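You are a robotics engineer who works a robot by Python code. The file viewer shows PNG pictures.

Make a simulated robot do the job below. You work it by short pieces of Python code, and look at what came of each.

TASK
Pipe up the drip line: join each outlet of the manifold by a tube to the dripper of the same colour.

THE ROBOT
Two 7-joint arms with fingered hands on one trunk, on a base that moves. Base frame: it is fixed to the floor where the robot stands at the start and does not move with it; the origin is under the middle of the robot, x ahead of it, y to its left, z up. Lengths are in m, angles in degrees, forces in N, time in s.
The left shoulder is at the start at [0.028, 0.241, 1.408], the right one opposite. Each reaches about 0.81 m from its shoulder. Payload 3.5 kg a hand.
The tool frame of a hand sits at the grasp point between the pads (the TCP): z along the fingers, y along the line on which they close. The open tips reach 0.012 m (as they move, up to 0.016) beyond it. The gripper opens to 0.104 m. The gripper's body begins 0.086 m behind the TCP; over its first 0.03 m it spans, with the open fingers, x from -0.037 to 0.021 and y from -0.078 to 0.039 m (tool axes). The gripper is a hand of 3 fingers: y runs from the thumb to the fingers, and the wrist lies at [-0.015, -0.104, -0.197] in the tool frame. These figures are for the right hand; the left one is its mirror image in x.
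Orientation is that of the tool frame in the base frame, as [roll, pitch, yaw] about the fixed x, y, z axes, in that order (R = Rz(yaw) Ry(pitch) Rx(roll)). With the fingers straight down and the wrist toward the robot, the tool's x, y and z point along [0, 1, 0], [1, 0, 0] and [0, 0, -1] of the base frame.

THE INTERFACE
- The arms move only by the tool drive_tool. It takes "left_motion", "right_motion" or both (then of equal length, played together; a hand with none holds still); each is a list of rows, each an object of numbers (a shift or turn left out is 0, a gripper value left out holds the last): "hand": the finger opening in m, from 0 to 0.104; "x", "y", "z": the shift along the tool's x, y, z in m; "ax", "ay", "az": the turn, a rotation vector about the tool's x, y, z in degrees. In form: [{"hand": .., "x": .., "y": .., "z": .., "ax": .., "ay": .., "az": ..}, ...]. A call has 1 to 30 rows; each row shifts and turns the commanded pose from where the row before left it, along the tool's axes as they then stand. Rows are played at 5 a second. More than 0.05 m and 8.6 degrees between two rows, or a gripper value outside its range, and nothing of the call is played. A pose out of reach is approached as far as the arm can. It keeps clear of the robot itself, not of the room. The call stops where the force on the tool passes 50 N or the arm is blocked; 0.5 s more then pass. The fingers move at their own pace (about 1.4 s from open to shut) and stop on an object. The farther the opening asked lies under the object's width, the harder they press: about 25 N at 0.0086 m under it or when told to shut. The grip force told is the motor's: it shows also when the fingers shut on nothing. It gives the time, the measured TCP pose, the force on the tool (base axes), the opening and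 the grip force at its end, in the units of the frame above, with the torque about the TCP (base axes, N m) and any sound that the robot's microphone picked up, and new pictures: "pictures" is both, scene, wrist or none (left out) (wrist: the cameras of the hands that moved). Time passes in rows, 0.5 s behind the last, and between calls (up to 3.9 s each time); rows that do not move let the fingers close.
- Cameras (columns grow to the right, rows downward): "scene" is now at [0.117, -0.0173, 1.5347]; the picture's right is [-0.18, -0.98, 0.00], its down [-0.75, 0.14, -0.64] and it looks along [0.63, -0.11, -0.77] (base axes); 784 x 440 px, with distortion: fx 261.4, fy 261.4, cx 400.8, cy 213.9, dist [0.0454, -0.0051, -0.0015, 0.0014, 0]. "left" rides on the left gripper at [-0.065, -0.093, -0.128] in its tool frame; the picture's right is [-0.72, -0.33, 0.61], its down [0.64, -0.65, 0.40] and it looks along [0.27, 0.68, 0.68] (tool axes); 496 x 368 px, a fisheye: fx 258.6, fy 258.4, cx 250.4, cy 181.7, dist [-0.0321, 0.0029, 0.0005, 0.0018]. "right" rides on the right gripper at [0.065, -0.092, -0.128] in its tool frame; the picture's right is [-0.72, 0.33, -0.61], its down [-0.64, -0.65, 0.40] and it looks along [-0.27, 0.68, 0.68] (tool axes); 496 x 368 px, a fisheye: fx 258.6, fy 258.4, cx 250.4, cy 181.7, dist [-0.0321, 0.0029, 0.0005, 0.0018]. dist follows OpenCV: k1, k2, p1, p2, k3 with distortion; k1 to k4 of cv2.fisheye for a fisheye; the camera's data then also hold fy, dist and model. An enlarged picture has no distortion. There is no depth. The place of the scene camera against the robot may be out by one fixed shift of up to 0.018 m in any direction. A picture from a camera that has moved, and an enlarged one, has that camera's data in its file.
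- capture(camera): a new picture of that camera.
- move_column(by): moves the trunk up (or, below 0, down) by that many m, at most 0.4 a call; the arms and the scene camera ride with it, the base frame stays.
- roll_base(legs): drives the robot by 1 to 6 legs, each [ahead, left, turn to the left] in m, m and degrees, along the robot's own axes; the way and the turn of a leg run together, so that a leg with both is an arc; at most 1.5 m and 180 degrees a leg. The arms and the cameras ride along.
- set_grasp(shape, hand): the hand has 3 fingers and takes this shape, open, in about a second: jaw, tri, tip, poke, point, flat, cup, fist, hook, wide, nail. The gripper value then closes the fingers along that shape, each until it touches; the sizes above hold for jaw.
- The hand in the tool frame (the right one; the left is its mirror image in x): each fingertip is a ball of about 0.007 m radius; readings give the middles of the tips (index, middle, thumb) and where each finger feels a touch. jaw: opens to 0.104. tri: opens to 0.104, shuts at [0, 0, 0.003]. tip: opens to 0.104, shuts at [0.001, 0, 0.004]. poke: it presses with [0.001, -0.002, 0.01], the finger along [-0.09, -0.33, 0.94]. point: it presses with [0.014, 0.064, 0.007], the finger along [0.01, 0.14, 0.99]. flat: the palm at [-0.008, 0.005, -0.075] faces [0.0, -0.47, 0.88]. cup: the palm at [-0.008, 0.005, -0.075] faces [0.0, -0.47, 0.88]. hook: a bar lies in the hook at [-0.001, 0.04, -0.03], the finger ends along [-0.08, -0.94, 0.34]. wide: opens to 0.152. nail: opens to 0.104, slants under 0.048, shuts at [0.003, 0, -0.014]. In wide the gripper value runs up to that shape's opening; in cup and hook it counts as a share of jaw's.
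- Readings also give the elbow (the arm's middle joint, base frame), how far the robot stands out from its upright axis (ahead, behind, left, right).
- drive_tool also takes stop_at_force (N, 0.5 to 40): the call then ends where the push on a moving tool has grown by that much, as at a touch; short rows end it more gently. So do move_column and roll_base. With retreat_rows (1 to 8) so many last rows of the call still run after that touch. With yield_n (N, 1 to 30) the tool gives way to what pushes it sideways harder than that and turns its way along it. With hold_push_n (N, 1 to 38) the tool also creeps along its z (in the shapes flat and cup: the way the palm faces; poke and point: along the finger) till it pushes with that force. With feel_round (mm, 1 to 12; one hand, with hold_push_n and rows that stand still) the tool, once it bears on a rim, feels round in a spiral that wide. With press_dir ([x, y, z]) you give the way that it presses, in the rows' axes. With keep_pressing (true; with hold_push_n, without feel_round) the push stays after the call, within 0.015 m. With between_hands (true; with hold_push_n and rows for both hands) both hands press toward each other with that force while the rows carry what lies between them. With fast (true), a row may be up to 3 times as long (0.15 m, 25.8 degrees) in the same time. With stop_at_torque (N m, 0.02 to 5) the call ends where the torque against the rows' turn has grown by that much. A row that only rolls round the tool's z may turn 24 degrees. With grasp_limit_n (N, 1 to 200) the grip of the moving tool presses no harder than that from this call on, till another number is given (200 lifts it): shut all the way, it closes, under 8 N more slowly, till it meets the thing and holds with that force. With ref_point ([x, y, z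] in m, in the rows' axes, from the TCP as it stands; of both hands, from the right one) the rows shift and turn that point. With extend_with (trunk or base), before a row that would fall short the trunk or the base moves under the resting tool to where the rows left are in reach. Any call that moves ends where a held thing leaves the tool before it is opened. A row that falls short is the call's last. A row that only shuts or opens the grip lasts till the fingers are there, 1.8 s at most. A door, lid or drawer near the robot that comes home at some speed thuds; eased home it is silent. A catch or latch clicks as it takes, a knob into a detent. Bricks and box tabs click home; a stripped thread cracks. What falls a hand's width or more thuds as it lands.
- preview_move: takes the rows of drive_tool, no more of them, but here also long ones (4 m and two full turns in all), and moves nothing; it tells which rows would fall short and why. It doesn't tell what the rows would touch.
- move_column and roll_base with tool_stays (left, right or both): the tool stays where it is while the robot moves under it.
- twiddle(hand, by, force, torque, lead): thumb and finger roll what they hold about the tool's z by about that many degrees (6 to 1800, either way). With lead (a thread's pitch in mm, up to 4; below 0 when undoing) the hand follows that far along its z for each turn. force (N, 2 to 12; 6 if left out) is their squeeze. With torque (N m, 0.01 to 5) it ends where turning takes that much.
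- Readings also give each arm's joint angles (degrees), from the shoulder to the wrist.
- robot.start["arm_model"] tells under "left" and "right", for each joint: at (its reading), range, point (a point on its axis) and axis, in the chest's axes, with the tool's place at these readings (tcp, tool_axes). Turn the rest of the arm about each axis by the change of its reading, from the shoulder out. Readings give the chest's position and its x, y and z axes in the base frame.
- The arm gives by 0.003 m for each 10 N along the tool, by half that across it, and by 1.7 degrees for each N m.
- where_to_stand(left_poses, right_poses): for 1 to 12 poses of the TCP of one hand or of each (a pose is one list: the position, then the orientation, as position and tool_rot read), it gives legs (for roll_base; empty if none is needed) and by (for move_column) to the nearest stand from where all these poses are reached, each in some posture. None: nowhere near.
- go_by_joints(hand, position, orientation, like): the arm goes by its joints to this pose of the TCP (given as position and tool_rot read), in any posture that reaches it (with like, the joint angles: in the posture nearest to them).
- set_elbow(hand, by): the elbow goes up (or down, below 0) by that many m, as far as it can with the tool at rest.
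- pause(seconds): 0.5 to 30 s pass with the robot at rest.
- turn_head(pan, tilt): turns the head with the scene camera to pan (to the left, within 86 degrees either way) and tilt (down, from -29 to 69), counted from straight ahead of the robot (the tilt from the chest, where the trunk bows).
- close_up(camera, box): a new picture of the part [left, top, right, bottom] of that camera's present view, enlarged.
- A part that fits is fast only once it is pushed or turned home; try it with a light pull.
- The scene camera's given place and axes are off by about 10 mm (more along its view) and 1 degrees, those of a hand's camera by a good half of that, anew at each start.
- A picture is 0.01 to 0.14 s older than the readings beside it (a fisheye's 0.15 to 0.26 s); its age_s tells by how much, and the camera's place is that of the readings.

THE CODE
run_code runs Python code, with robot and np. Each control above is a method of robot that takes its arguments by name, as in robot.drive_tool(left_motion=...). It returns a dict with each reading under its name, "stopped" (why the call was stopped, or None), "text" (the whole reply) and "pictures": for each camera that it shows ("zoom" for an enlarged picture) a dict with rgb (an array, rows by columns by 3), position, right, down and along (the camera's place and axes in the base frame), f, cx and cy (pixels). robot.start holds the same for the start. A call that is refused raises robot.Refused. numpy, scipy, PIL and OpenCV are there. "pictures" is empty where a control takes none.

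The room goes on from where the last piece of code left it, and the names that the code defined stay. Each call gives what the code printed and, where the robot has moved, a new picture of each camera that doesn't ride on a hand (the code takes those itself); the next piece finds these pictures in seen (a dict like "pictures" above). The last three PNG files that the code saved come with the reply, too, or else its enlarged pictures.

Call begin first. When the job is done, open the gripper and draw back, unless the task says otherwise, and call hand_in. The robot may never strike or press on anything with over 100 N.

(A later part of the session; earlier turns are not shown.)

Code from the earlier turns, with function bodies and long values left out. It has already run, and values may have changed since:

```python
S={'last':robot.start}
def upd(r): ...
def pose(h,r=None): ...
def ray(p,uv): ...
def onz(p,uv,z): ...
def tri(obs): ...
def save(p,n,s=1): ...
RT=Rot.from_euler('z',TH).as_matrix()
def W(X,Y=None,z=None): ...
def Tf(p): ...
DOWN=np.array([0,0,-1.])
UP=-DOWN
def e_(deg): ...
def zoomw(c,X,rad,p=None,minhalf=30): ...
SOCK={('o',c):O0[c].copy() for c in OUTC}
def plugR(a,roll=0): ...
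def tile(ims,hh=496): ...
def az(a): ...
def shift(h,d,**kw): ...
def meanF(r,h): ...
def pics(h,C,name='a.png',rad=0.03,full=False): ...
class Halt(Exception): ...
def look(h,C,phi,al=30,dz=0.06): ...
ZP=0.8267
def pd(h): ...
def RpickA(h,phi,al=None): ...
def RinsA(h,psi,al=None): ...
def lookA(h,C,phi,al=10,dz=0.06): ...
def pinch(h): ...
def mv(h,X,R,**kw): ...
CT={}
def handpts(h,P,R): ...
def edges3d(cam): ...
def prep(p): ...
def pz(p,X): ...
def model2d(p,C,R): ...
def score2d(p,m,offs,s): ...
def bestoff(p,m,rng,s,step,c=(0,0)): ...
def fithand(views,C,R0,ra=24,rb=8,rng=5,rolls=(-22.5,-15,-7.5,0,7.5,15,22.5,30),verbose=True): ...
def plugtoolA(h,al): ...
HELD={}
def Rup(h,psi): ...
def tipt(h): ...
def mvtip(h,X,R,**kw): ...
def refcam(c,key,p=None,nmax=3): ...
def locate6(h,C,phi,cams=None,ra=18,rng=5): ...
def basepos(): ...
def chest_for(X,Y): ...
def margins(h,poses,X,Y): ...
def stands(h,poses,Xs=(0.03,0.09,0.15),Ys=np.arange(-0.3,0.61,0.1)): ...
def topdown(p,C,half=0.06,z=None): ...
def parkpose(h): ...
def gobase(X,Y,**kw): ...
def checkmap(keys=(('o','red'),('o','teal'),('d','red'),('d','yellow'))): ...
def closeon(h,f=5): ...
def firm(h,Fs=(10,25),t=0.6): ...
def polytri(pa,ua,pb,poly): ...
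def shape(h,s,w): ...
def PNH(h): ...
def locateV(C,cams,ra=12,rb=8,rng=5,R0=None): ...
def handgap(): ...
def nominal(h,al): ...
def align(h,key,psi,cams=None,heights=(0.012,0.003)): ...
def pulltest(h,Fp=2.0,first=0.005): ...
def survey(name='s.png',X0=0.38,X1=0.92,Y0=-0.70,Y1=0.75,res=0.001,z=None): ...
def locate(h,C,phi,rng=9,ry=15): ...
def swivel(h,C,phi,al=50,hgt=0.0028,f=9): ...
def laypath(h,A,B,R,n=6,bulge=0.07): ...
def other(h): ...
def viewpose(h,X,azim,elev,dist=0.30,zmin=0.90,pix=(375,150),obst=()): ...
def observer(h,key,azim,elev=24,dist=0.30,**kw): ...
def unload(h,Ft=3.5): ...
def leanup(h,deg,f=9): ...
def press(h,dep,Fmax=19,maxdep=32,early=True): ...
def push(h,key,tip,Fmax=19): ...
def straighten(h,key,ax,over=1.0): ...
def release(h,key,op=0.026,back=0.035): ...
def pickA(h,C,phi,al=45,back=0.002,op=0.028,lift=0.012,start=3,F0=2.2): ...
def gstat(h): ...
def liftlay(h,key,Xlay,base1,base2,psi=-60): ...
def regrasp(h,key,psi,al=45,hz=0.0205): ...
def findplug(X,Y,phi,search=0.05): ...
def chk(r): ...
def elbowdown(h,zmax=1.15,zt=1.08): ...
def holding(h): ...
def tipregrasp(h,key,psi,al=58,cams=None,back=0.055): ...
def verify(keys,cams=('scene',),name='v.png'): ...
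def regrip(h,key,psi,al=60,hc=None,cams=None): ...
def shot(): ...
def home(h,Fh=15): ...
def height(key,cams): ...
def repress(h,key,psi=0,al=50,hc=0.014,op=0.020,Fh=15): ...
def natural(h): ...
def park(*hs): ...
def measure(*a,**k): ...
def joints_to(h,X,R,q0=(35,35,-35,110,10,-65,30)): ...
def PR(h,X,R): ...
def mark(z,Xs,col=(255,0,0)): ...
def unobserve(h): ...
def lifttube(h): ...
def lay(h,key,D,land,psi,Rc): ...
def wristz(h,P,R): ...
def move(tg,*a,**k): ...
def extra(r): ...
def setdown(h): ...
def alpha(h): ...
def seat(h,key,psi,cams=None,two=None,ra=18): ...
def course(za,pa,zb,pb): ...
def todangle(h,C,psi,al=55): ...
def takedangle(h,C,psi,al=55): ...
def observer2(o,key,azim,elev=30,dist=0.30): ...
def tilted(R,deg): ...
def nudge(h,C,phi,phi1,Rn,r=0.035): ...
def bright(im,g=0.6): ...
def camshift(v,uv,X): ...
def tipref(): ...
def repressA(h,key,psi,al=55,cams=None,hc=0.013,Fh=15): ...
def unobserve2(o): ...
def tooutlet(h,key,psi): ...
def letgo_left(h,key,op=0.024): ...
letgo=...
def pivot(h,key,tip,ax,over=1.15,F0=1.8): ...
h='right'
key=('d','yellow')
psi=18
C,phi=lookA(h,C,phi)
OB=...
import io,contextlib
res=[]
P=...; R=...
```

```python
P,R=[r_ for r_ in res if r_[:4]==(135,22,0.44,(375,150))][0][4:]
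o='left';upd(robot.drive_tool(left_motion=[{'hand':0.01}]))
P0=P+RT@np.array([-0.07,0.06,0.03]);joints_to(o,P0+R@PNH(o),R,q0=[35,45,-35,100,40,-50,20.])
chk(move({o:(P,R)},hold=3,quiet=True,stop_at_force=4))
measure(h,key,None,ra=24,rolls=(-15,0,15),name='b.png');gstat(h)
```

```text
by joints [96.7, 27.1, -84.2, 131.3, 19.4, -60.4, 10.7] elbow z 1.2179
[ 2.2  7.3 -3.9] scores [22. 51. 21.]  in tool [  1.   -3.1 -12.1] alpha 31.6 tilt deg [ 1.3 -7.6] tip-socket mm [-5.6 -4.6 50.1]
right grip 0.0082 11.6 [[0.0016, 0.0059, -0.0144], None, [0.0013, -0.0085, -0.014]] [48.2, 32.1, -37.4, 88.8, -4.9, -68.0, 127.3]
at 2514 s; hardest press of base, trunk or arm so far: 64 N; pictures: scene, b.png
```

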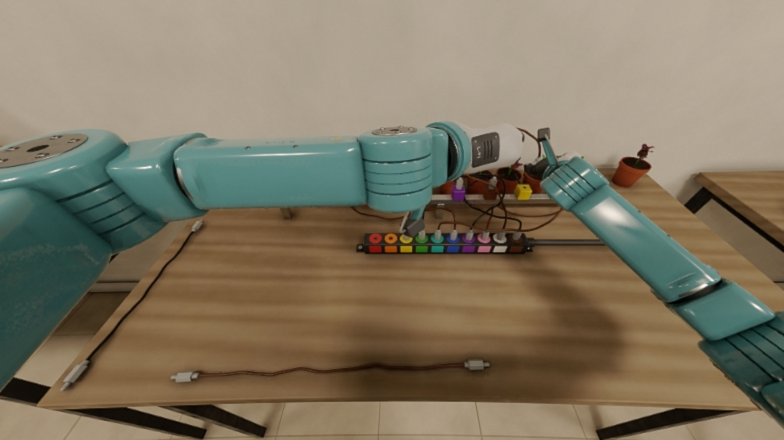

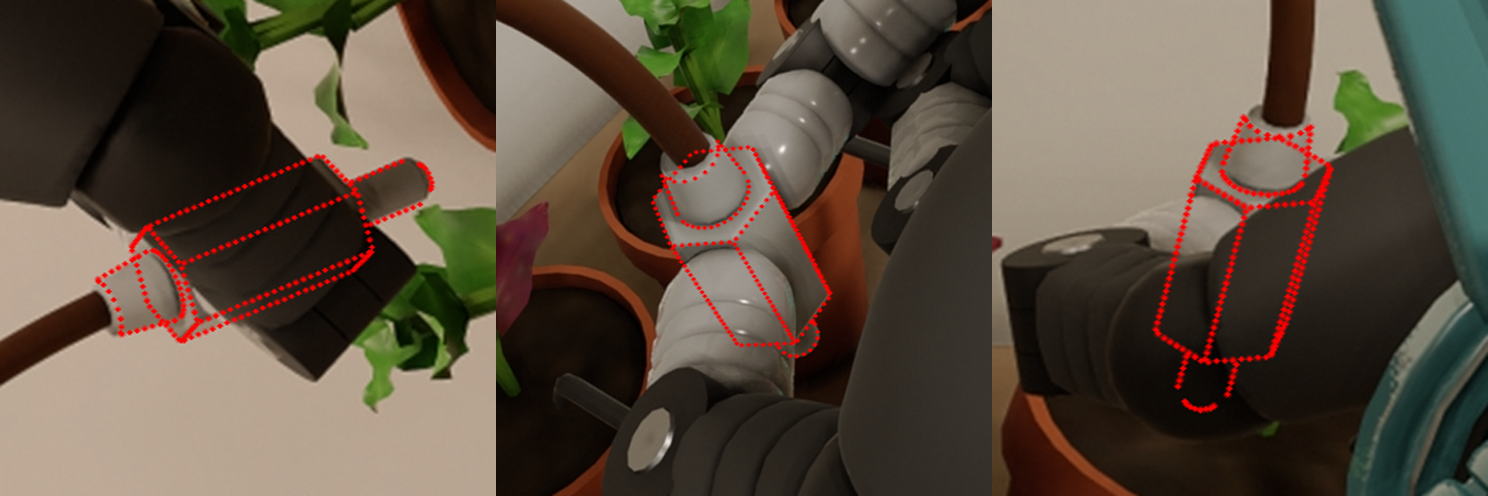

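```python
def tipregrasp(h,key,psi,al=58,cams=None,back=0.055,dpsi=14):
    upd(robot.drive_tool(**{h+'_motion':[{'hand':0.026}]},grasp_limit_n=8))
    zt=S['cmd'][h][1][:,2];chk(shift(h,(-zt+UP*0.3)*0.03,step=0.01,quiet=True,stop_at_force=3))
    Rl=RinsA(h,psi,al);X=SOCK[key]+[0,0,0.02]
    mv(h,X-e_(psi)*back*0.8+UP*back*0.8,Rl,step=0.02);shape(h,'tip',0.028)
    mv(h,X-e_(psi)*0.03+UP*0.015,Rl,step=0.015,hold=2)
    vs=[v for v in (zoomw(c,X,0.036,minhalf=22) for c in cams or [h,'scene',other(h)]) if v is not None]
    Cp,Rp=fithand(vs,SOCK[key]+[0,0,0.0175],plugR(DOWN),ra=6,rb=8,rng=4,rolls=(-20,0,20),verbose=False);save(tile(S['ovs'],300),'b.png')
    va=az(Rp[:,1])%60;dp=np.clip((va-psi+30)%60-30,-dpsi,dpsi)
    print('standing plug rel',((Cp-SOCK[key])@RT*1000).round(1),'tilt',np.degrees((Rp[:,0]@RT)[:2]).round(1),'vertex',round(va),'dpsi',round(dp))
    if np.linalg.norm((Cp-SOCK[key])[:2])>0.005 or Cp[2]-SOCK[key][2]>0.0225: raise Halt('plug not standing as expected')
    psi=psi+dp;Rl=RinsA(h,psi,al);hz=np.clip(Cp[2]-SOCK[key][2],0.015,0.020)+0.0035
    lean=np.r_[-hz*Rp[:2,0],0];X=SOCK[key]+0.7*lean+UP*hz
    mv(h,X-e_(psi)*0.012+UP*0.004,Rl,step=0.008,astep=4,stop_at_force=3);mv(h,X,Rl,step=0.005,hold=1,k=0.1)
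    closeon(h,6);r=firm(h,(25,),t=0.4)
    if not holding(h): raise Halt('regrasp missed')
    if np.linalg.norm(lean)>0.0008: r=chk(shift(h,-lean*1.1,hold=3,quiet=True,k=0));print('righted',meanF(r,h)@RT)
    nominal(h,al);HELD[h]=(HELD[h][0]+HELD[h][1][:,0]*0.003,HELD[h][1])
mvtip(h,SOCK[key]+[0,0,0.03],Rup(h,psi),step=0.015,astep=5,hold=2,stop_at_force=4)
measure(h,key,None,ra=6,rolls=(-10,0,10))
vs=[zoomw(c,SOCK[key]+[0,0,0.006],0.022,minhalf=14) for c in ('left','right','scene')]
for c in ('left','right','scene'): print(c,refcam(c,key))
tip,ax=align(h,key,psi,None)
vs=[zoomw(c,SOCK[key]+[0,0,0.006],0.022,minhalf=14) for c in ('left','right')];save(np.hstack([bright(mark(v,[SOCK[key]])) for v in vs]),'b.png',1.3)
```

```text
[-3.8 -3.8  0.5] scores [17. 47. 13.]  in tool [  1.4  -3.4 -13.7] alpha 29.7 tilt deg [-3.1  4.4] tip-socket mm [-0.2  0.5 30.7]
left (array([ 0.0002,  0.0011, -0.0016]), ('d', 'yellow'))
right (None, None)
scene (array([-0.0002, -0.0004,  0.0001]), ('d', 'yellow'))
[-1.1 -0.9  0.6] scores [26. 41. 29.]  in tool [  1.6  -4.3 -13.5] alpha 29.0 tilt deg [-1.   0.9] tip-socket mm [-1.2  1.5 12.8]
[-0.4 -0.2 -0. ] scores [25. 44. 29.]  in tool [  2.4  -7.  -15.9] alpha 28.7 tilt deg [-1.3  1.2] tip-socket mm [-2.   1.4  5. ]
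at 2518 s; hardest press of base, trunk or arm so far: 64 N; pictures: scene, c.png, a.png, b.png
```

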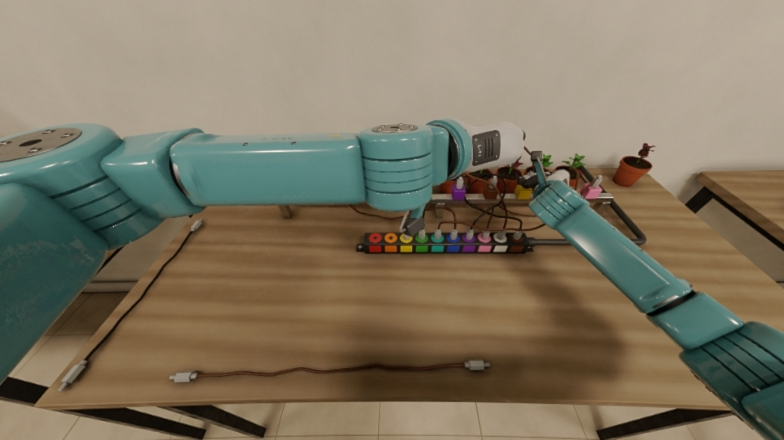

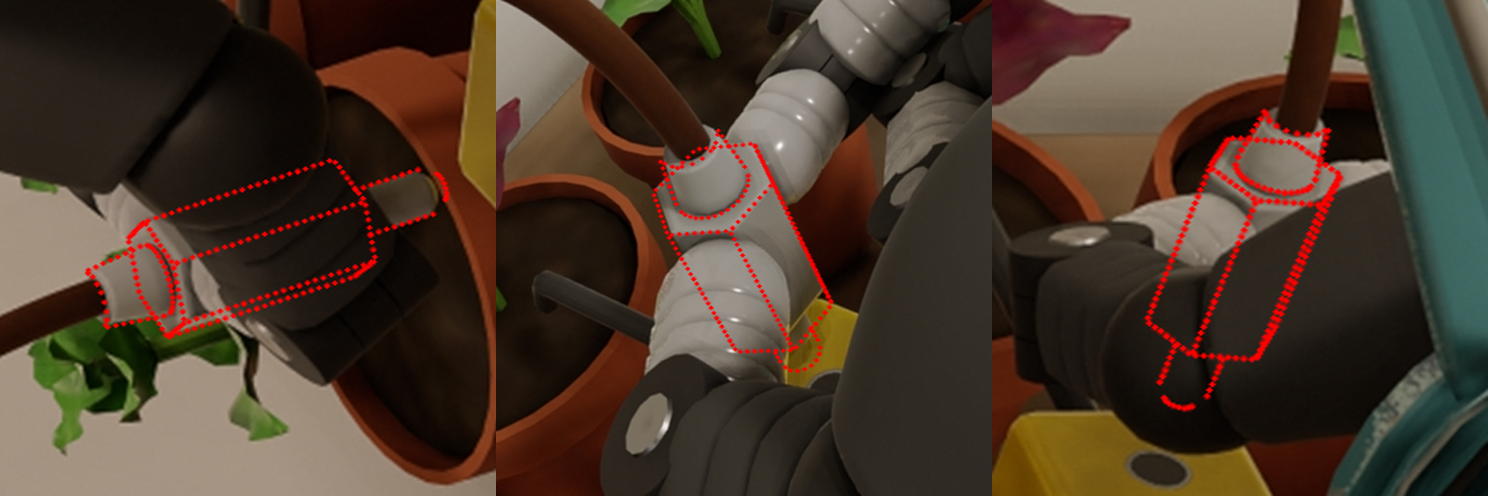

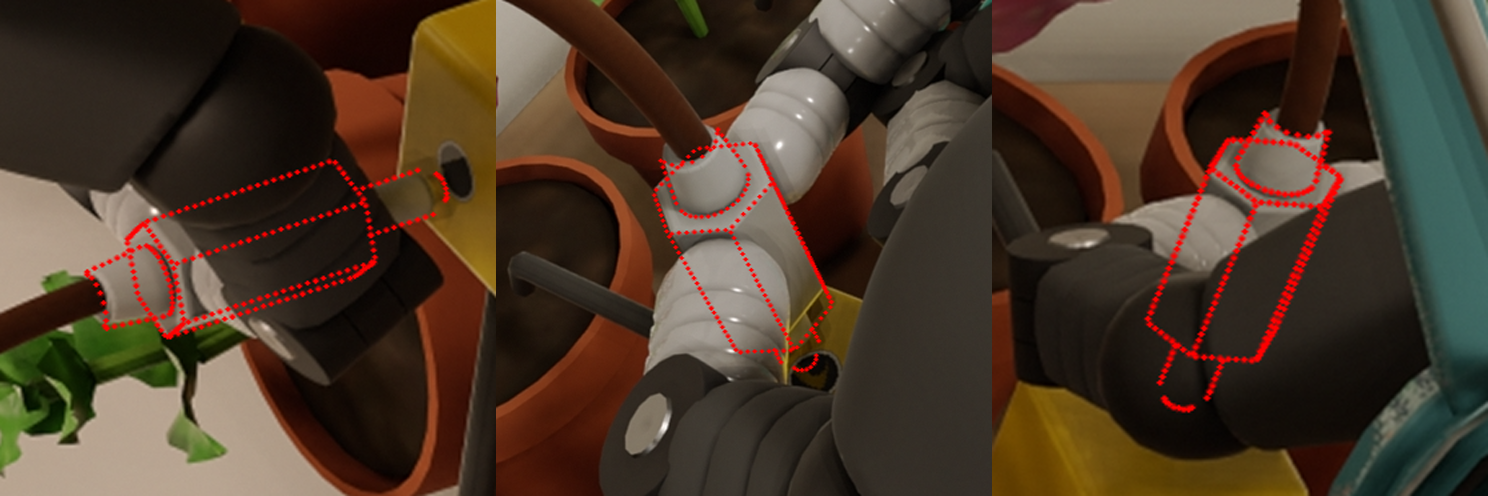

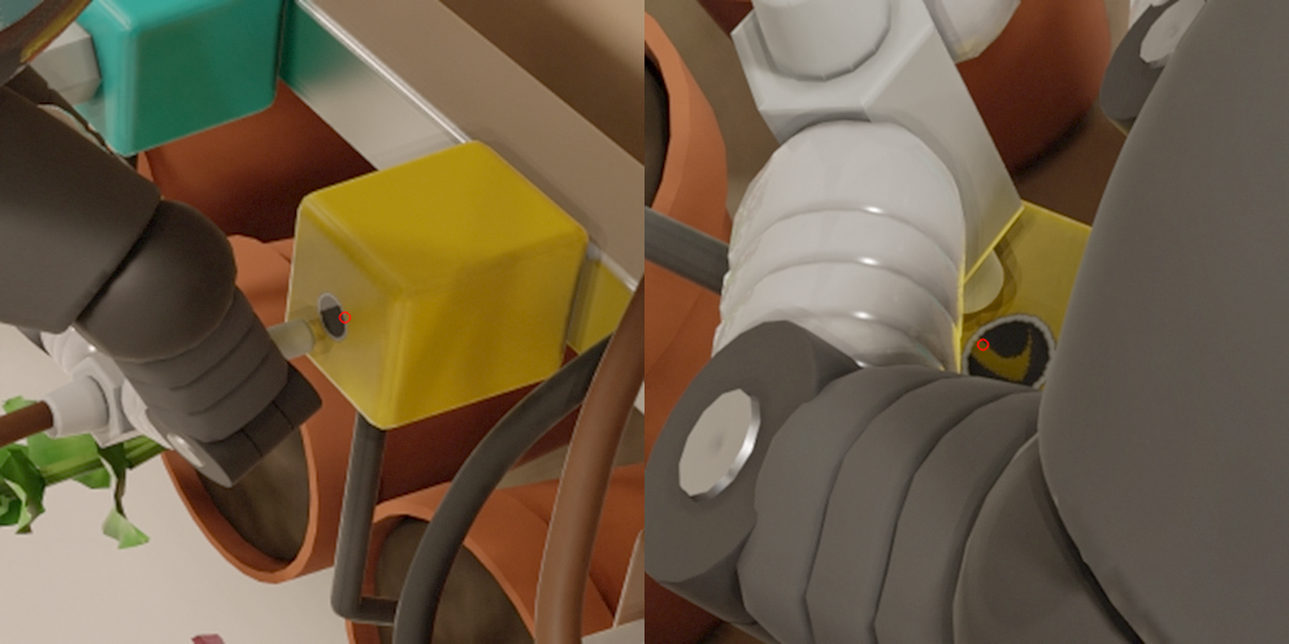

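```python
def manual(vs,holes,tips,s=1.3):
    obs=[({**v,'position':v['position']+camshift(v,np.array(a)/s,SOCK[key])},np.array(b)/s) for v,a,b in zip(vs,holes,tips)]
    X,e=tri(obs);print('tip-socket',((X-SOCK[key])@RT*1000).round(1),np.round(np.array(e)*1000,1));return X
tipm=manual(vs,[(333,316),(366,358)],[(313,334),(330,283)])
d=SOCK[key]+[0,0,0.0025]-tipm;chk(shift(h,d,hold=2,quiet=True,k=0))
vs=[zoomw(c,SOCK[key]+[0,0,0.004],0.012,minhalf=8) for c in ('left','right')];save(np.hstack([bright(v['rgb']) for v in vs]),'b.png',1.3)
```

```text
tip-socket [ 7.1 -4.8 -0.1] [0.1 0.1]
at 2518 s; hardest press of base, trunk or arm so far: 64 N; pictures: scene, b.png
```

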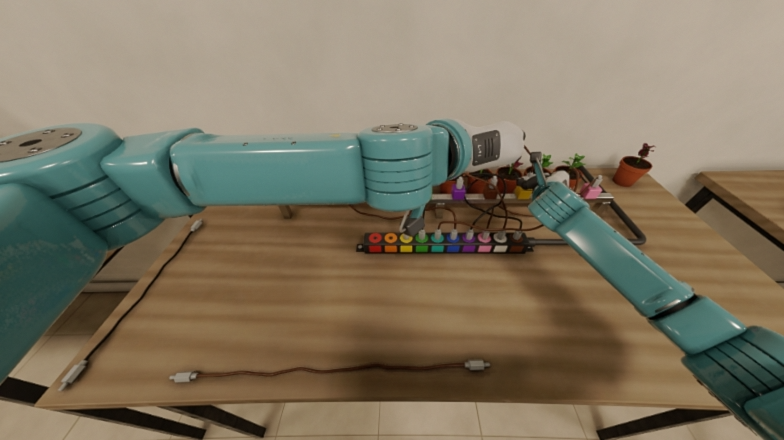

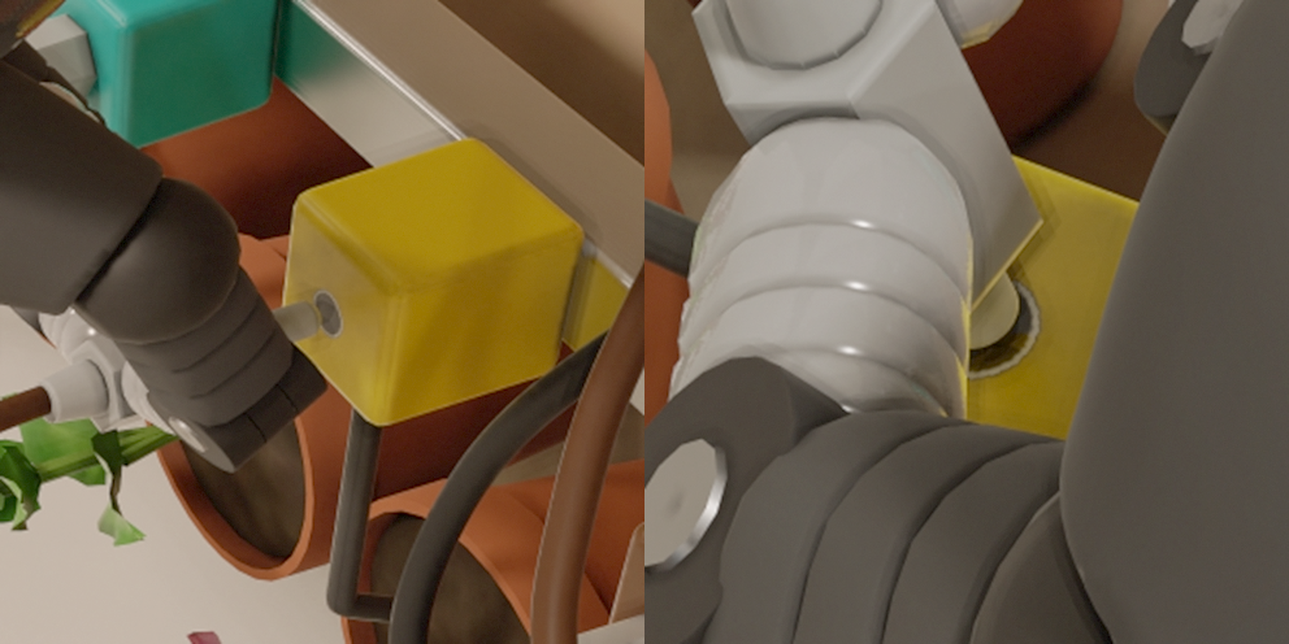

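```python
v=vs[1];P,R=pose(h);tc=S['last']['right_touch'];ym=(tc[0][1]+tc[2][1])/2
d=ray(v,np.array([337,312])/1.3)[0];o_=v['position'];t=(ym-(o_-P)@R[:,1])/(d@R[:,1]);T_=o_+t*d
H_=onz(v,np.array([343,325])/1.3,SOCK[key][2]);print('ym',ym,'tip in tool',((T_-P)@R*1000).round(1),'tip-hole',((T_-H_)@RT*1000).round(1),'hole-map',((H_-SOCK[key])@RT*1000).round(1))
manual(vs,[(328,313),(343,325)],[(314,319),(337,312)])
print('expected tip in tool',((PNH(h)+0.024*HELD[h][1][:,0])*1000).round(1),tc)
```

```text
ym -0.0005499999999999997 tip in tool [-16.6  -0.6  -2.8] tip-hole [-4.4  2.8  8. ] hole-map [ 0.3 -1.7  0. ]
tip-socket [-0.5  0.5  2.5] [0.2 0.2]
expected tip in tool [-19.   -0.3  -3. ] [[0.0018, 0.0067, -0.0135], None, [0.0008, -0.0078, -0.0138]]
at 2518 s; hardest press of base, trunk or arm so far: 64 N; pictures: none, as the robot has not moved
```

```python
chk(shift(h,RT@np.array([0.0006,-0.0005,0]),hold=1,quiet=True,k=0))
press(h,-3,Fmax=6.5,maxdep=12);unload(h,3)
vs=[zoomw(c,SOCK[key]+[0,0,0.008],0.02,minhalf=8) for c in ('left','right')];save(np.hstack([bright(v['rgb']) for v in vs]),'b.png',1.3)
```

```text
-1:-0.2(0,-0) 1:1.1(0,0) 3:2.4(-0,-0) 5:2.9(0,-2) 7:3.1(0,-2) 9:3.0(1,-1) 11:5.7(0,-2) 12:7.4(0,-1) grip 25.0
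unloaded [-0.7043 -0.9131  2.06  ] [[0.0013, 0.0075, -0.0118], None, [0.0029, -0.0069, -0.0126]]
at 2528 s; hardest press of base, trunk or arm so far: 64 N; pictures: scene, b.png
```

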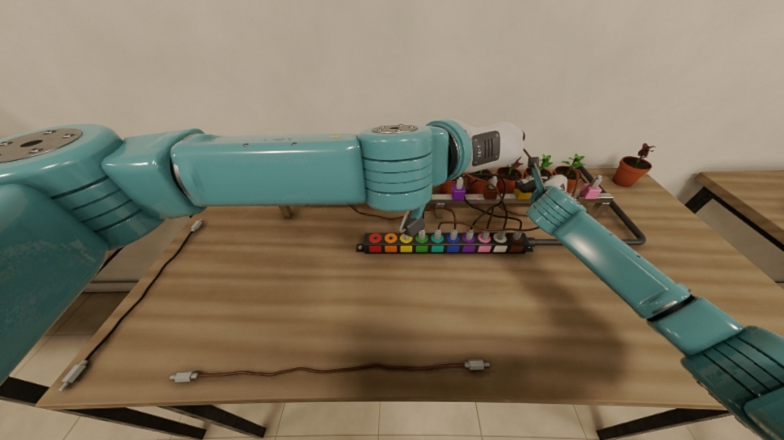

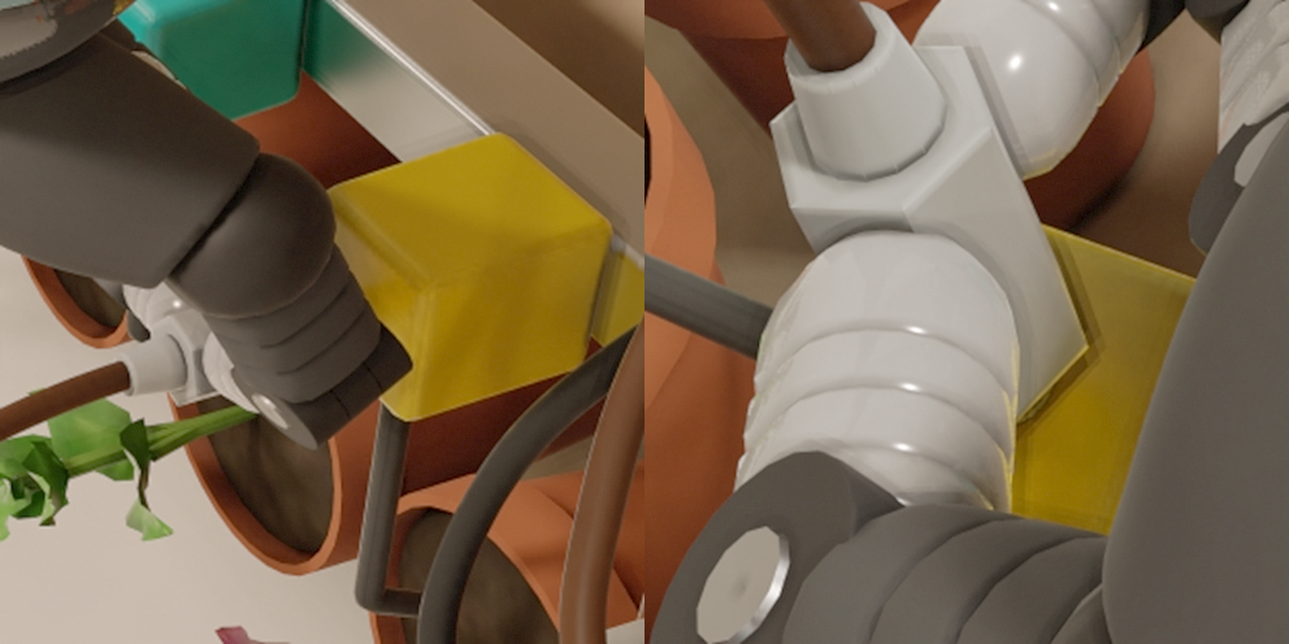

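```python
tipregrasp(h,key,psi,cams=None);sn=press(h,6,early=False,Fmax=18)
if not sn: raise Halt('no snap')
home(h,14);letgo(h,key)
height(key,['scene','left']);verify([key,('d','teal'),('d','brown')],cams=('scene',))
```

```text
standing plug rel [-1.4  0.3 18.9] tilt [ 2.9 -0.8] vertex 20 dpsi 2
closed 0.01 6.1 [-0.13  0.49 -0.01] [[-0.0001, 0.0121, 0.004], [-0.0093, -0.0035, -0.055], [-0.0001, -0.0119, 0.0027]] [[0.0007, 0.0076, 0.0036], None, [-0.0003, -0.0053, 0.0031]]
  firm 25 0.0084 24.6 [[0.0007, 0.008, 0.0029], None, [-0.0011, -0.0068, 0.0026]]
righted [-1.1322  2.1196  0.19  ]
8:2.3(-1,2) 10:5.3(-1,1) 12:6.1(-1,1) 13:8.4(-1,1) 14:8.8(-1,0) 16:10.3(-1,1) 18:11.3(-1,1) 19:8.5(-1,0) SNAP grip 24.6
home at 15.89
unloaded [-0.4371  0.8715  2.89  ] [[0.0007, 0.0071, 0.0042], None, [0.0011, -0.0057, 0.0035]]
('d', 'yellow') centre height [('scene', 11.9, False), ('left', 13.9, False)]
('d', 'yellow') centre height 12; ('d', 'teal') centre height 13; ('d', 'brown') centre height 12;
at 2561 s; hardest press of base, trunk or arm so far: 64 N; pictures: scene, b.png, v.png
```

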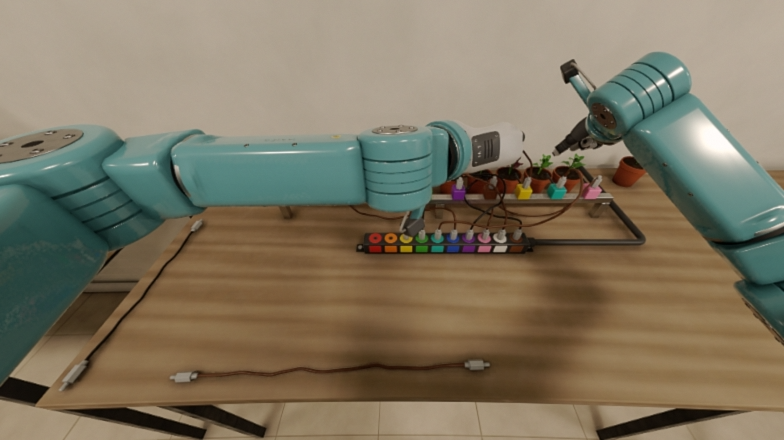

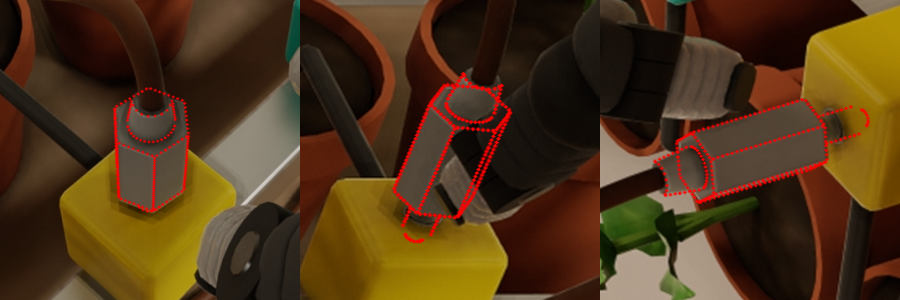

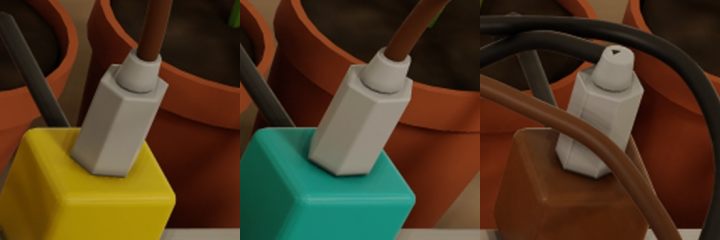

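```python
chk(shift('right',RT@np.array([-0.06,-0.05,0.04]),quiet=True,stop_at_force=3));park('right')
chk(shift('left',RT@np.array([-0.10,0.10,0.02]),quiet=True,stop_at_force=3))
joints_to('left',parkpose('left')[0]+UP*0.03,parkpose('left')[1],q0=[0,65,30,125,70,-78,55])
gobase(-0.03,0.26);h='right';shape(h,'nail',0.028)
C,phi=locate('scene',W(0.459,0.0,ZP),-90)
joints_to(h,C+UP*0.16+e_(phi)*0.02,RpickA(h,phi,10))
C,phi=lookA(h,C,phi);save(S['ov'],'a.png')
if S['q']<0.35: raise Halt('poor fit')
pickA(h,C,phi,0);gstat(h)
mv(h,W(0.55,-0.03,ZP+0.014),RpickA(h,-65,0),step=0.02)
b,_=basepos();gobase(0.05,b[1]-0.12);print(Tf(pinch(h)))
mv(h,W(0.615,-0.19,ZP+0.012),RpickA(h,-85,0),step=0.012,stop_at_force=4)
setdown(h);park(h);survey()
```

```text
by joints [-3.8, 73.8, 36.0, 126.1, 76.8, -77.9, 55.7] elbow z 1.1374
base (array([-0.0219,  0.2555]), 0.2999999999999998) None []
plug [0.46   0.0005] az -89.3 quality 0.63
by joints [62.2, 59.2, -57.6, 124.6, 40.8, -87.5, 52.7] elbow z 1.1237
plug [ 0.4585 -0.0007] az -89.0 quality 0.62
pressed at -1.5 [-0.32 -0.4   3.86] [[0.0062, 0.0169, -0.0071], None, None] [0.9 1.6]
closed 0.0125 5.1 [ 0.57 -0.38  3.36] [[0.003, 0.0121, -0.0135], [-0.0088, -0.0027, -0.0522], [0.0029, -0.0154, -0.015]] [[0.0039, 0.0118, -0.0126], None, [0.0029, -0.009, -0.0137]]
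  firm 10 0.0102 10.4 [[0.0024, 0.0066, -0.0163], None, [0.0032, -0.009, -0.0134]]
  firm 25 0.0087 25.4 [[0.0031, 0.0063, -0.0147], None, [0.0029, -0.0085, -0.0135]]
right grip 0.0087 25.4 [[0.0031, 0.0063, -0.0147], None, [0.0029, -0.0085, -0.0135]] [44.3, 56.3, -62.9, 112.5, 26.1, -61.5, 60.7]
base (array([0.0458, 0.1396]), 0.1999999999999993) None ['right_touch: [[0.0037, 0.0056, -0.0141], -, [0.0028, -0.0079, -0.0151]]']
[ 0.6231 -0.1517  0.8399]
t=2601.7 stopped=None
 right p=[0.6251, -0.4774, 0.8284] rot=[-180.0, 0.2, 89.4] F=[-0.7, 0.0, -0.6] T=[0.0, 0.02, 0.03] w=0.0082 g=25.2 err [0.8 2.7 4.2] ['right_touch: [[0.0028, 0.0061, -0.0143], -, [0.003, -0.0085, -0.0135]]']
down 0.0019314333973275977 [-0.67 -0.25  2.98]
t=2606.9 stopped=stopped in row 3 (right hand): the held thing left the tool; the commanded pose is now the measured one
 right p=[0.6242, -0.4775, 0.8196] rot=[-180.0, 0.1, 89.4] F=[-0.3, -0.3, 0.1] T=[0.02, 0.03, 0.0] w=0.0282 g=0.0 err [ -0.8   0.2 -44.5] ['stopped in row 3 (right hand): the held thing left the tool; the commanded pose is now the measured one']
Traceback (most recent call last):
  File "code200", line 14, in <module>
    setdown(h);park(h);survey()
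    ~~~~~~~^^^
  File "code122", line 10, in setdown
    C=pinch(h);chk(shift(h,[0,0,0.05],step=0.012,quiet=True));return C
               ~~~^^^^^^^^^^^^^^^^^^^^^^^^^^^^^^^^^^^^^^^^^^^
  File "code77", line 3, in chk
    if r['stopped']: raise Halt(r['stopped'])
                     ^^^^^^^^^^^^^^^^^^^^^^^^
Halt: stopped in row 3 (right hand): the held thing left the tool; the commanded pose is now the measured one
at 2607 s; hardest press of base, trunk or arm so far: 64 N; pictures: scene, a.png
```

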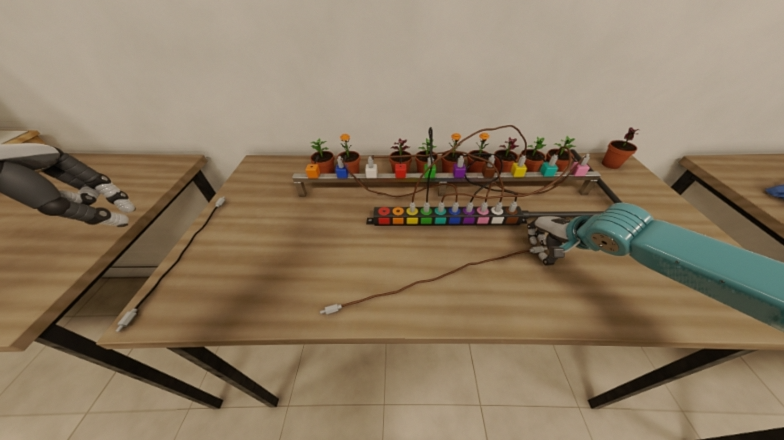

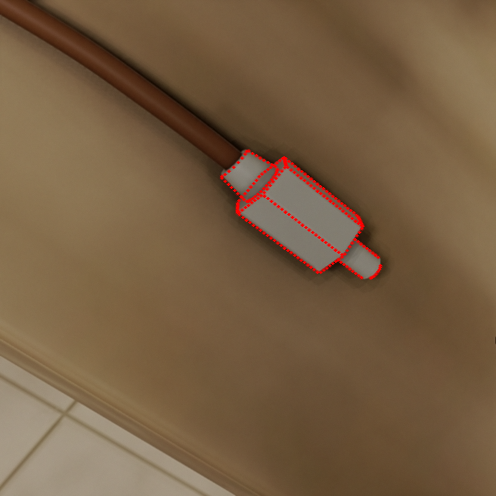

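```python
chk(shift(h,[0,0,0.05],step=0.012,quiet=True));park(h);survey()
```

```text
reposed right [-6.5, 69.1, 34.2, 128.6, 71.6, -76.2, 55.9] None
at 2614 s; hardest press of base, trunk or arm so far: 64 N; pictures: scene, s.png
```

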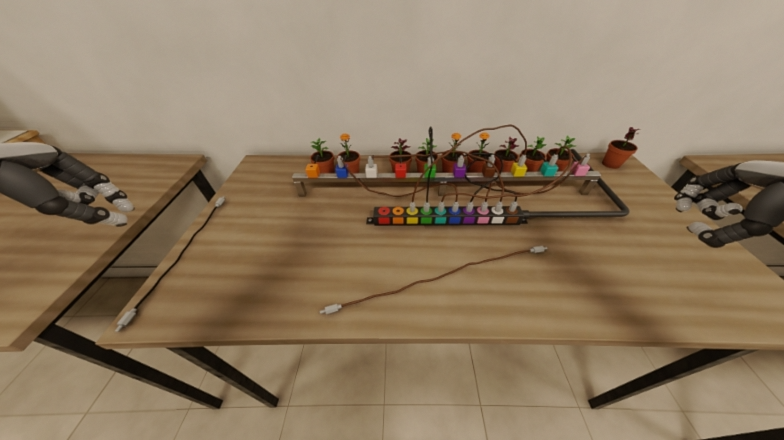

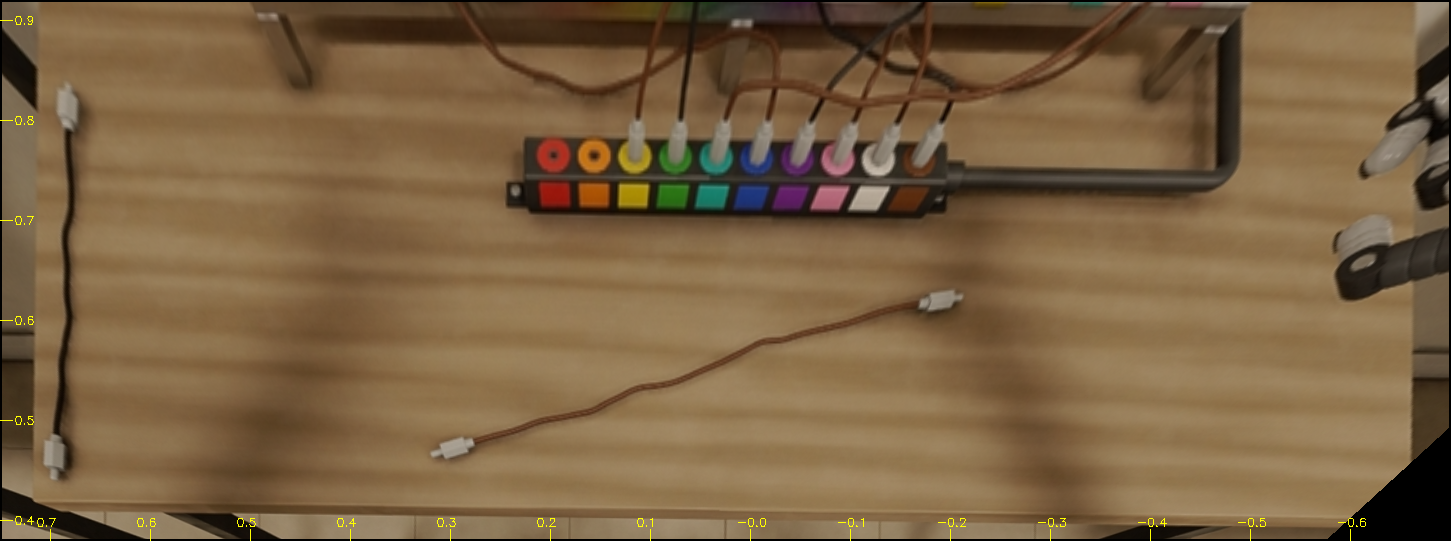

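```python
gobase(0.02,-0.02);h='left';shape(h,'nail',0.028);key=('o','orange');psi=-55
C,phi=locate('scene',W(0.472,0.297,ZP),108)
joints_to(h,C+UP*0.16+e_(phi)*0.02,RpickA(h,phi,10))
C,phi=lookA(h,C,phi);save(S['ov'],'a.png')
if S['q']<0.3: raise Halt('poor fit')
pickA(h,C,phi,45)
mv(h,W(0.54,0.29,0.85),RpickA(h,95,35),step=0.025)
gobase(0.11,-0.01)
tooutlet(h,key,psi)
observer('right',key,-135)
measure(h,key,None,ra=30,rolls=(-15,0,15),name='b.png');save(zoomw('scene',W(0.70,0.03,0.9),0.16),'c.png',1.2)
```

```text
base (array([ 0.0221, -0.02  ]), -0.10000000000000053) None []
plug [0.4716 0.2953] az 107.0 quality 0.59
by joints [56.8, 68.0, -53.6, 131.3, 40.4, -95.1, 67.3] elbow z 1.1357
plug [0.4714 0.2965] az 107.0 quality 0.50
pressed at -0.1 [-0.57 -0.79  5.24] [[-0.0055, 0.0182, -0.0067], None, [-0.007, -0.0169, -0.0088]] [0.5 0.4]
closed 0.0133 5.4 [ 0.74 -0.16  6.09] [[-0.0024, 0.0129, -0.0127], [0.009, -0.0043, -0.0472], [-0.0022, -0.0146, -0.0147]] [[-0.0064, 0.0079, -0.0086], None, [-0.0044, -0.009, -0.0128]]
  firm 10 0.0112 4.6 [[-0.0035, 0.007, -0.0132], None, [-0.0046, -0.0094, -0.0122]]
  firm 25 0.0103 11.2 [[-0.001, 0.0056, -0.0106], None, [-0.0008, -0.009, -0.0089]]
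base (array([ 0.1125, -0.006 ]), 0.09999999999999964) None ['left_touch: [[-0.0016, 0.0053, -0.0114], -, [-0.0017, -0.0094, -0.0095]]']
left grip 0.0086 11.2 [[-0.0011, 0.0065, -0.0108], None, [-0.002, -0.0085, -0.0103]] [29.0, 33.5, -33.5, 102.7, 10.6, -43.3, 101.3]
view [0.687 0.019 0.992] margin 39
observer joints [53.3, 22.8, -59.8, 105.1, 12.5, -41.1, 4.5]
[ 4.  -0.8 16.7] scores [46. 58. 39.]  in tool [ -3.8  -1.5 -10.9] alpha 29.0 tilt deg [-1.8  3.9] tip-socket mm [-18.5   7.9  39.1]
at 2650 s; hardest press of base, trunk or arm so far: 64 N; pictures: scene, a.png, b.png, c.png
```

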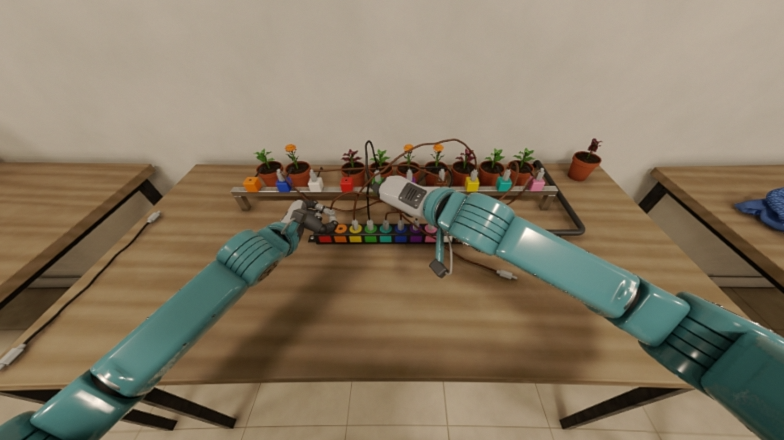

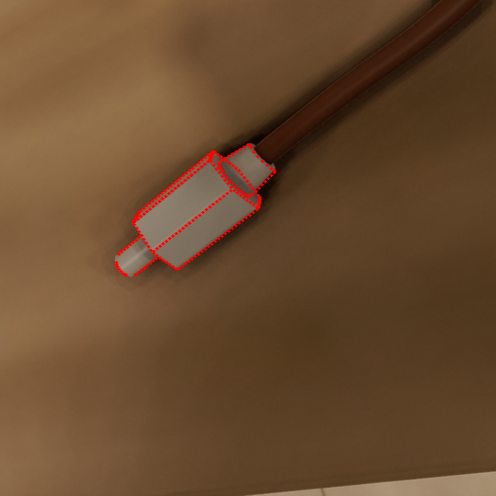

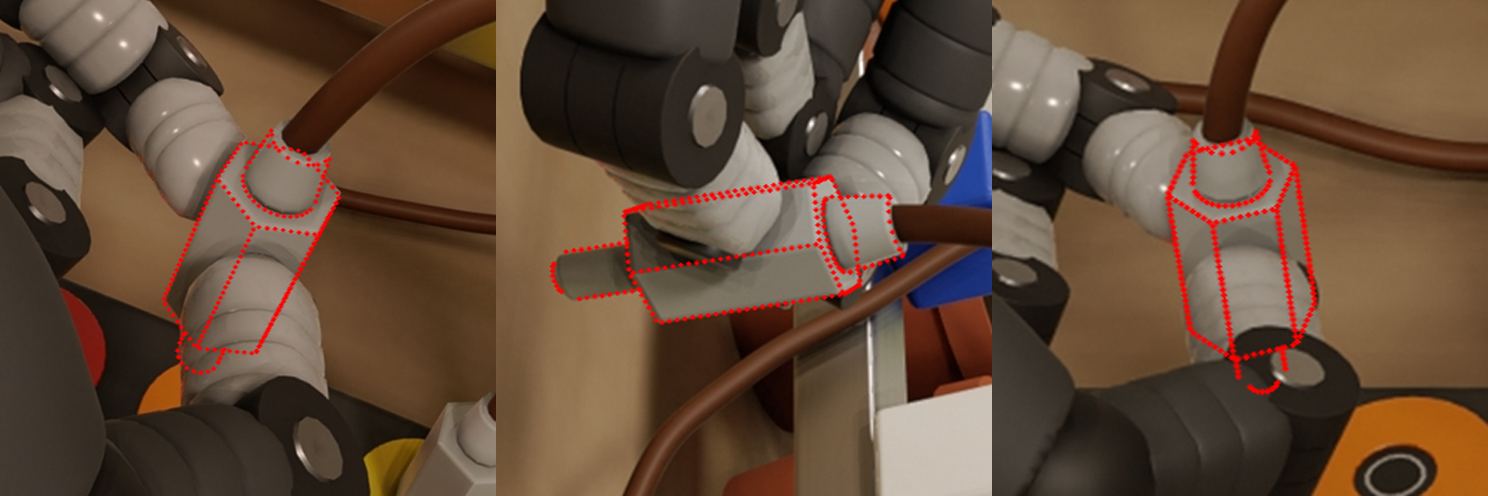

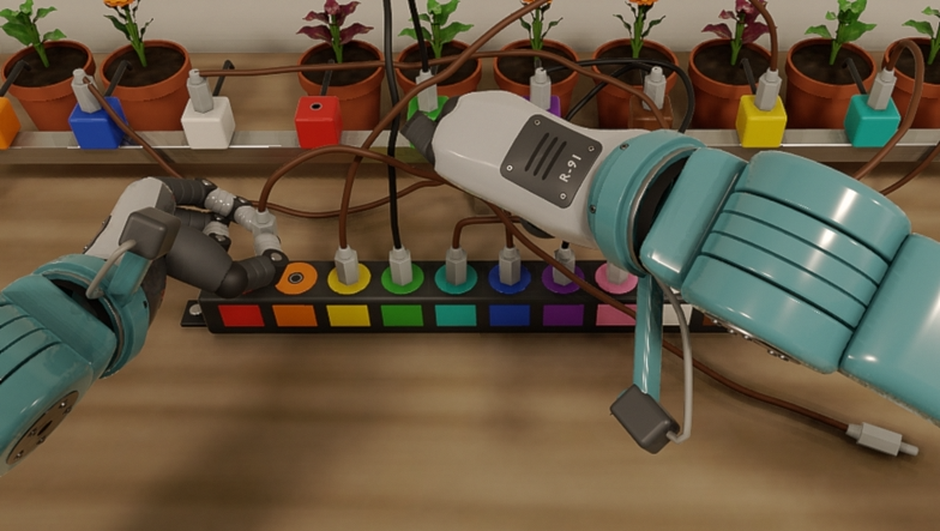

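```python
seat('left',key,psi,ra=8)
verify([('o','teal'),('o','green'),('o','yellow'),key],cams=('right',))
```

```text
[-0.2  2.6 -0.7] scores [47. 52. 41.]  in tool [ -5.4  -3.  -11.1] alpha 30.9 tilt deg [ 2.8 -0.5] tip-socket mm [-1.2 -2.4 31.3]
[-0.7 -1.2  0.5] scores [44. 46. 40.]  in tool [ -5.8  -2.4 -11.9] alpha 30.6 tilt deg [-1.1 -0.6] tip-socket mm [-1.6 -0.2 11.7]
[-1.2 -1.7 -2.1] scores [38. 43. 38.]  in tool [ -5.   -3.7 -10.8] alpha 30.4 tilt deg [-3.  -1.7] tip-socket mm [-1.4 -0.6  4.1]
-2:-0.2(0,-0) -0:1.6(0,-0) 2:2.4(-2,-0) 4:4.0(-1,-0) 6:5.9(-0,0) 8:6.4(-2,0) 10:8.7(-3,1) grip 25.1
unloaded [-2.8054 -0.1846  2.14  ] [[-0.0012, 0.0047, -0.0089], None, [-0.0018, -0.009, -0.0103]]
[-1.1 -4.6 -7. ] scores [52. 41. 37.]  in tool [ -5.3  -3.6 -12.2] alpha 28.1 tilt deg [-7.7 -2.6] tip-socket mm [-3.2 -1.1 -4.6]
standing plug rel [ 0.8  0.1 18.4] tilt [-1.6  0.1] vertex 3 dpsi -2
closed 0.0088 5.5 [-0.16 -0.06  0.13] [[-0.0003, 0.0102, 0.0033], [0.0087, -0.004, -0.0549], [-0.0003, -0.0132, 0.0032]] [[-0.0005, 0.0057, 0.0045], None, [-0.0002, -0.0069, 0.0027]]
  firm 25 0.0074 25.0 [[-0.0016, 0.0076, 0.0037], None, [-0.0003, -0.0069, 0.0031]]
8:1.4(-0,0) 10:4.5(-1,-1) 12:5.6(-1,-0) 13:6.6(-1,-0) 14:7.7(-2,-0) 16:9.5(-2,0) 18:11.5(-3,-0) 19:10.4(-0,0) SNAP grip 25.3
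home at 17.03
unloaded [-0.031  -0.6059  2.3   ] [[-0.0009, 0.0056, 0.0036], None, [-0.001, -0.0077, 0.0031]]
('o', 'teal') centre height 12; ('o', 'green') centre height 12; ('o', 'yellow') centre height 12; ('o', 'orange') centre height 12;
at 2698 s; hardest press of base, trunk or arm so far: 64 N; pictures: scene, a.png, b.png, v.png
```

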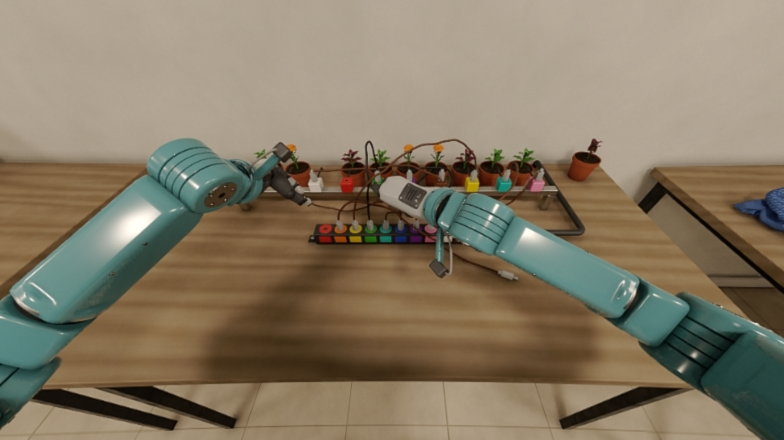

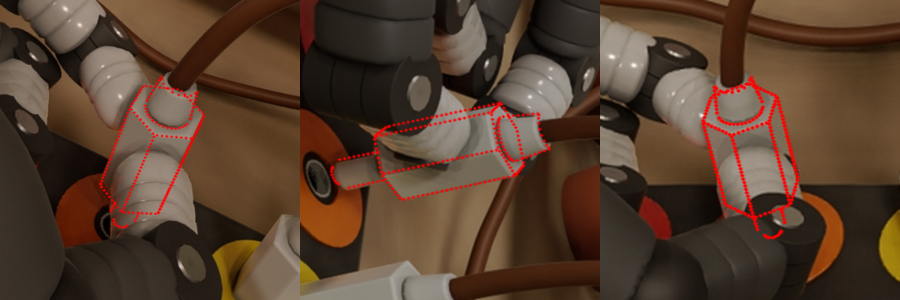

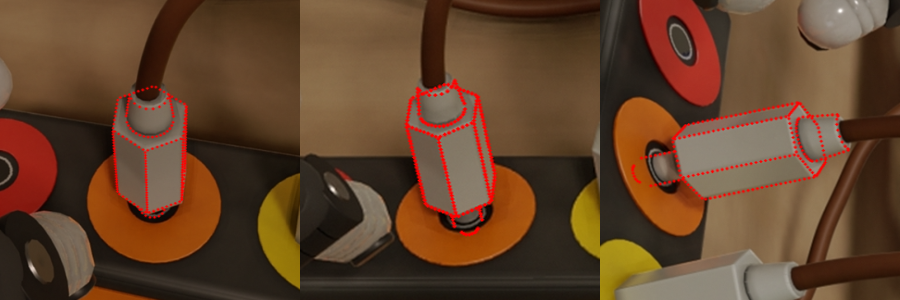

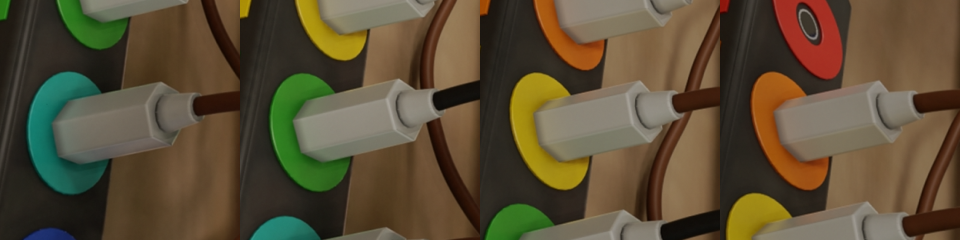

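```python
chk(shift('right',RT@np.array([-0.07,-0.05,0.05]),quiet=True,stop_at_force=3));park('right');park('left')
ps=[PR('right',W(0.81,0.68,ZP),RpickA('right',0,0)),PR('right',W(0.81,0.68,0.99),RpickA('right',0,0)),PR('right',W(0.76,0.52,ZP+0.014),RpickA('right',-35,0)),PR('right',W(0.66,0.41,ZP+0.014),RpickA('right',-70,0))]
for X in (0.13,0.165):
    for Y in (0.55,0.6,0.65): print(X,Y,np.round(margins('right',ps,X,Y)))
pl=[PR('left',W(0.81,0.68,ZP),RpickA('left',0,0)),PR('left',W(0.81,0.68,0.99),RpickA('left',0,0)),PR('left',W(0.76,0.52,ZP+0.014),RpickA('left',-25,0)),PR('left',W(0.66,0.41,ZP+0.014),RpickA('left',-40,0))]
for X in (0.13,0.165):
    for Y in (0.35,0.45,0.55): print('L',X,Y,np.round(margins('left',pl,X,Y)))
```

```text
reposed left [-6.8, 69.7, 34.1, 126.9, 72.3, -74.8, 54.3] None
0.13 0.55 [-99 -99 -99 -99]
0.13 0.6 [-99 -99 -99 -99]
0.13 0.65 [-99. -99.  32.  45.]
0.165 0.55 [-99 -99 -99 -99]
0.165 0.6 [-99. -99.  41.  36.]
0.165 0.65 [-99. -99.  46.  37.]
L 0.13 0.35 [-99. -99. -99.   1.]
L 0.13 0.45 [-99 -99 -99 -99]
L 0.13 0.55 [-99 -99 -99 -99]
L 0.165 0.35 [-99 -99 -99 -99]
L 0.165 0.45 [-99. -99. -99.  12.]
L 0.165 0.55 [-99 -99 -99 -99]
at 2710 s; hardest press of base, trunk or arm so far: 64 N; pictures: scene
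```

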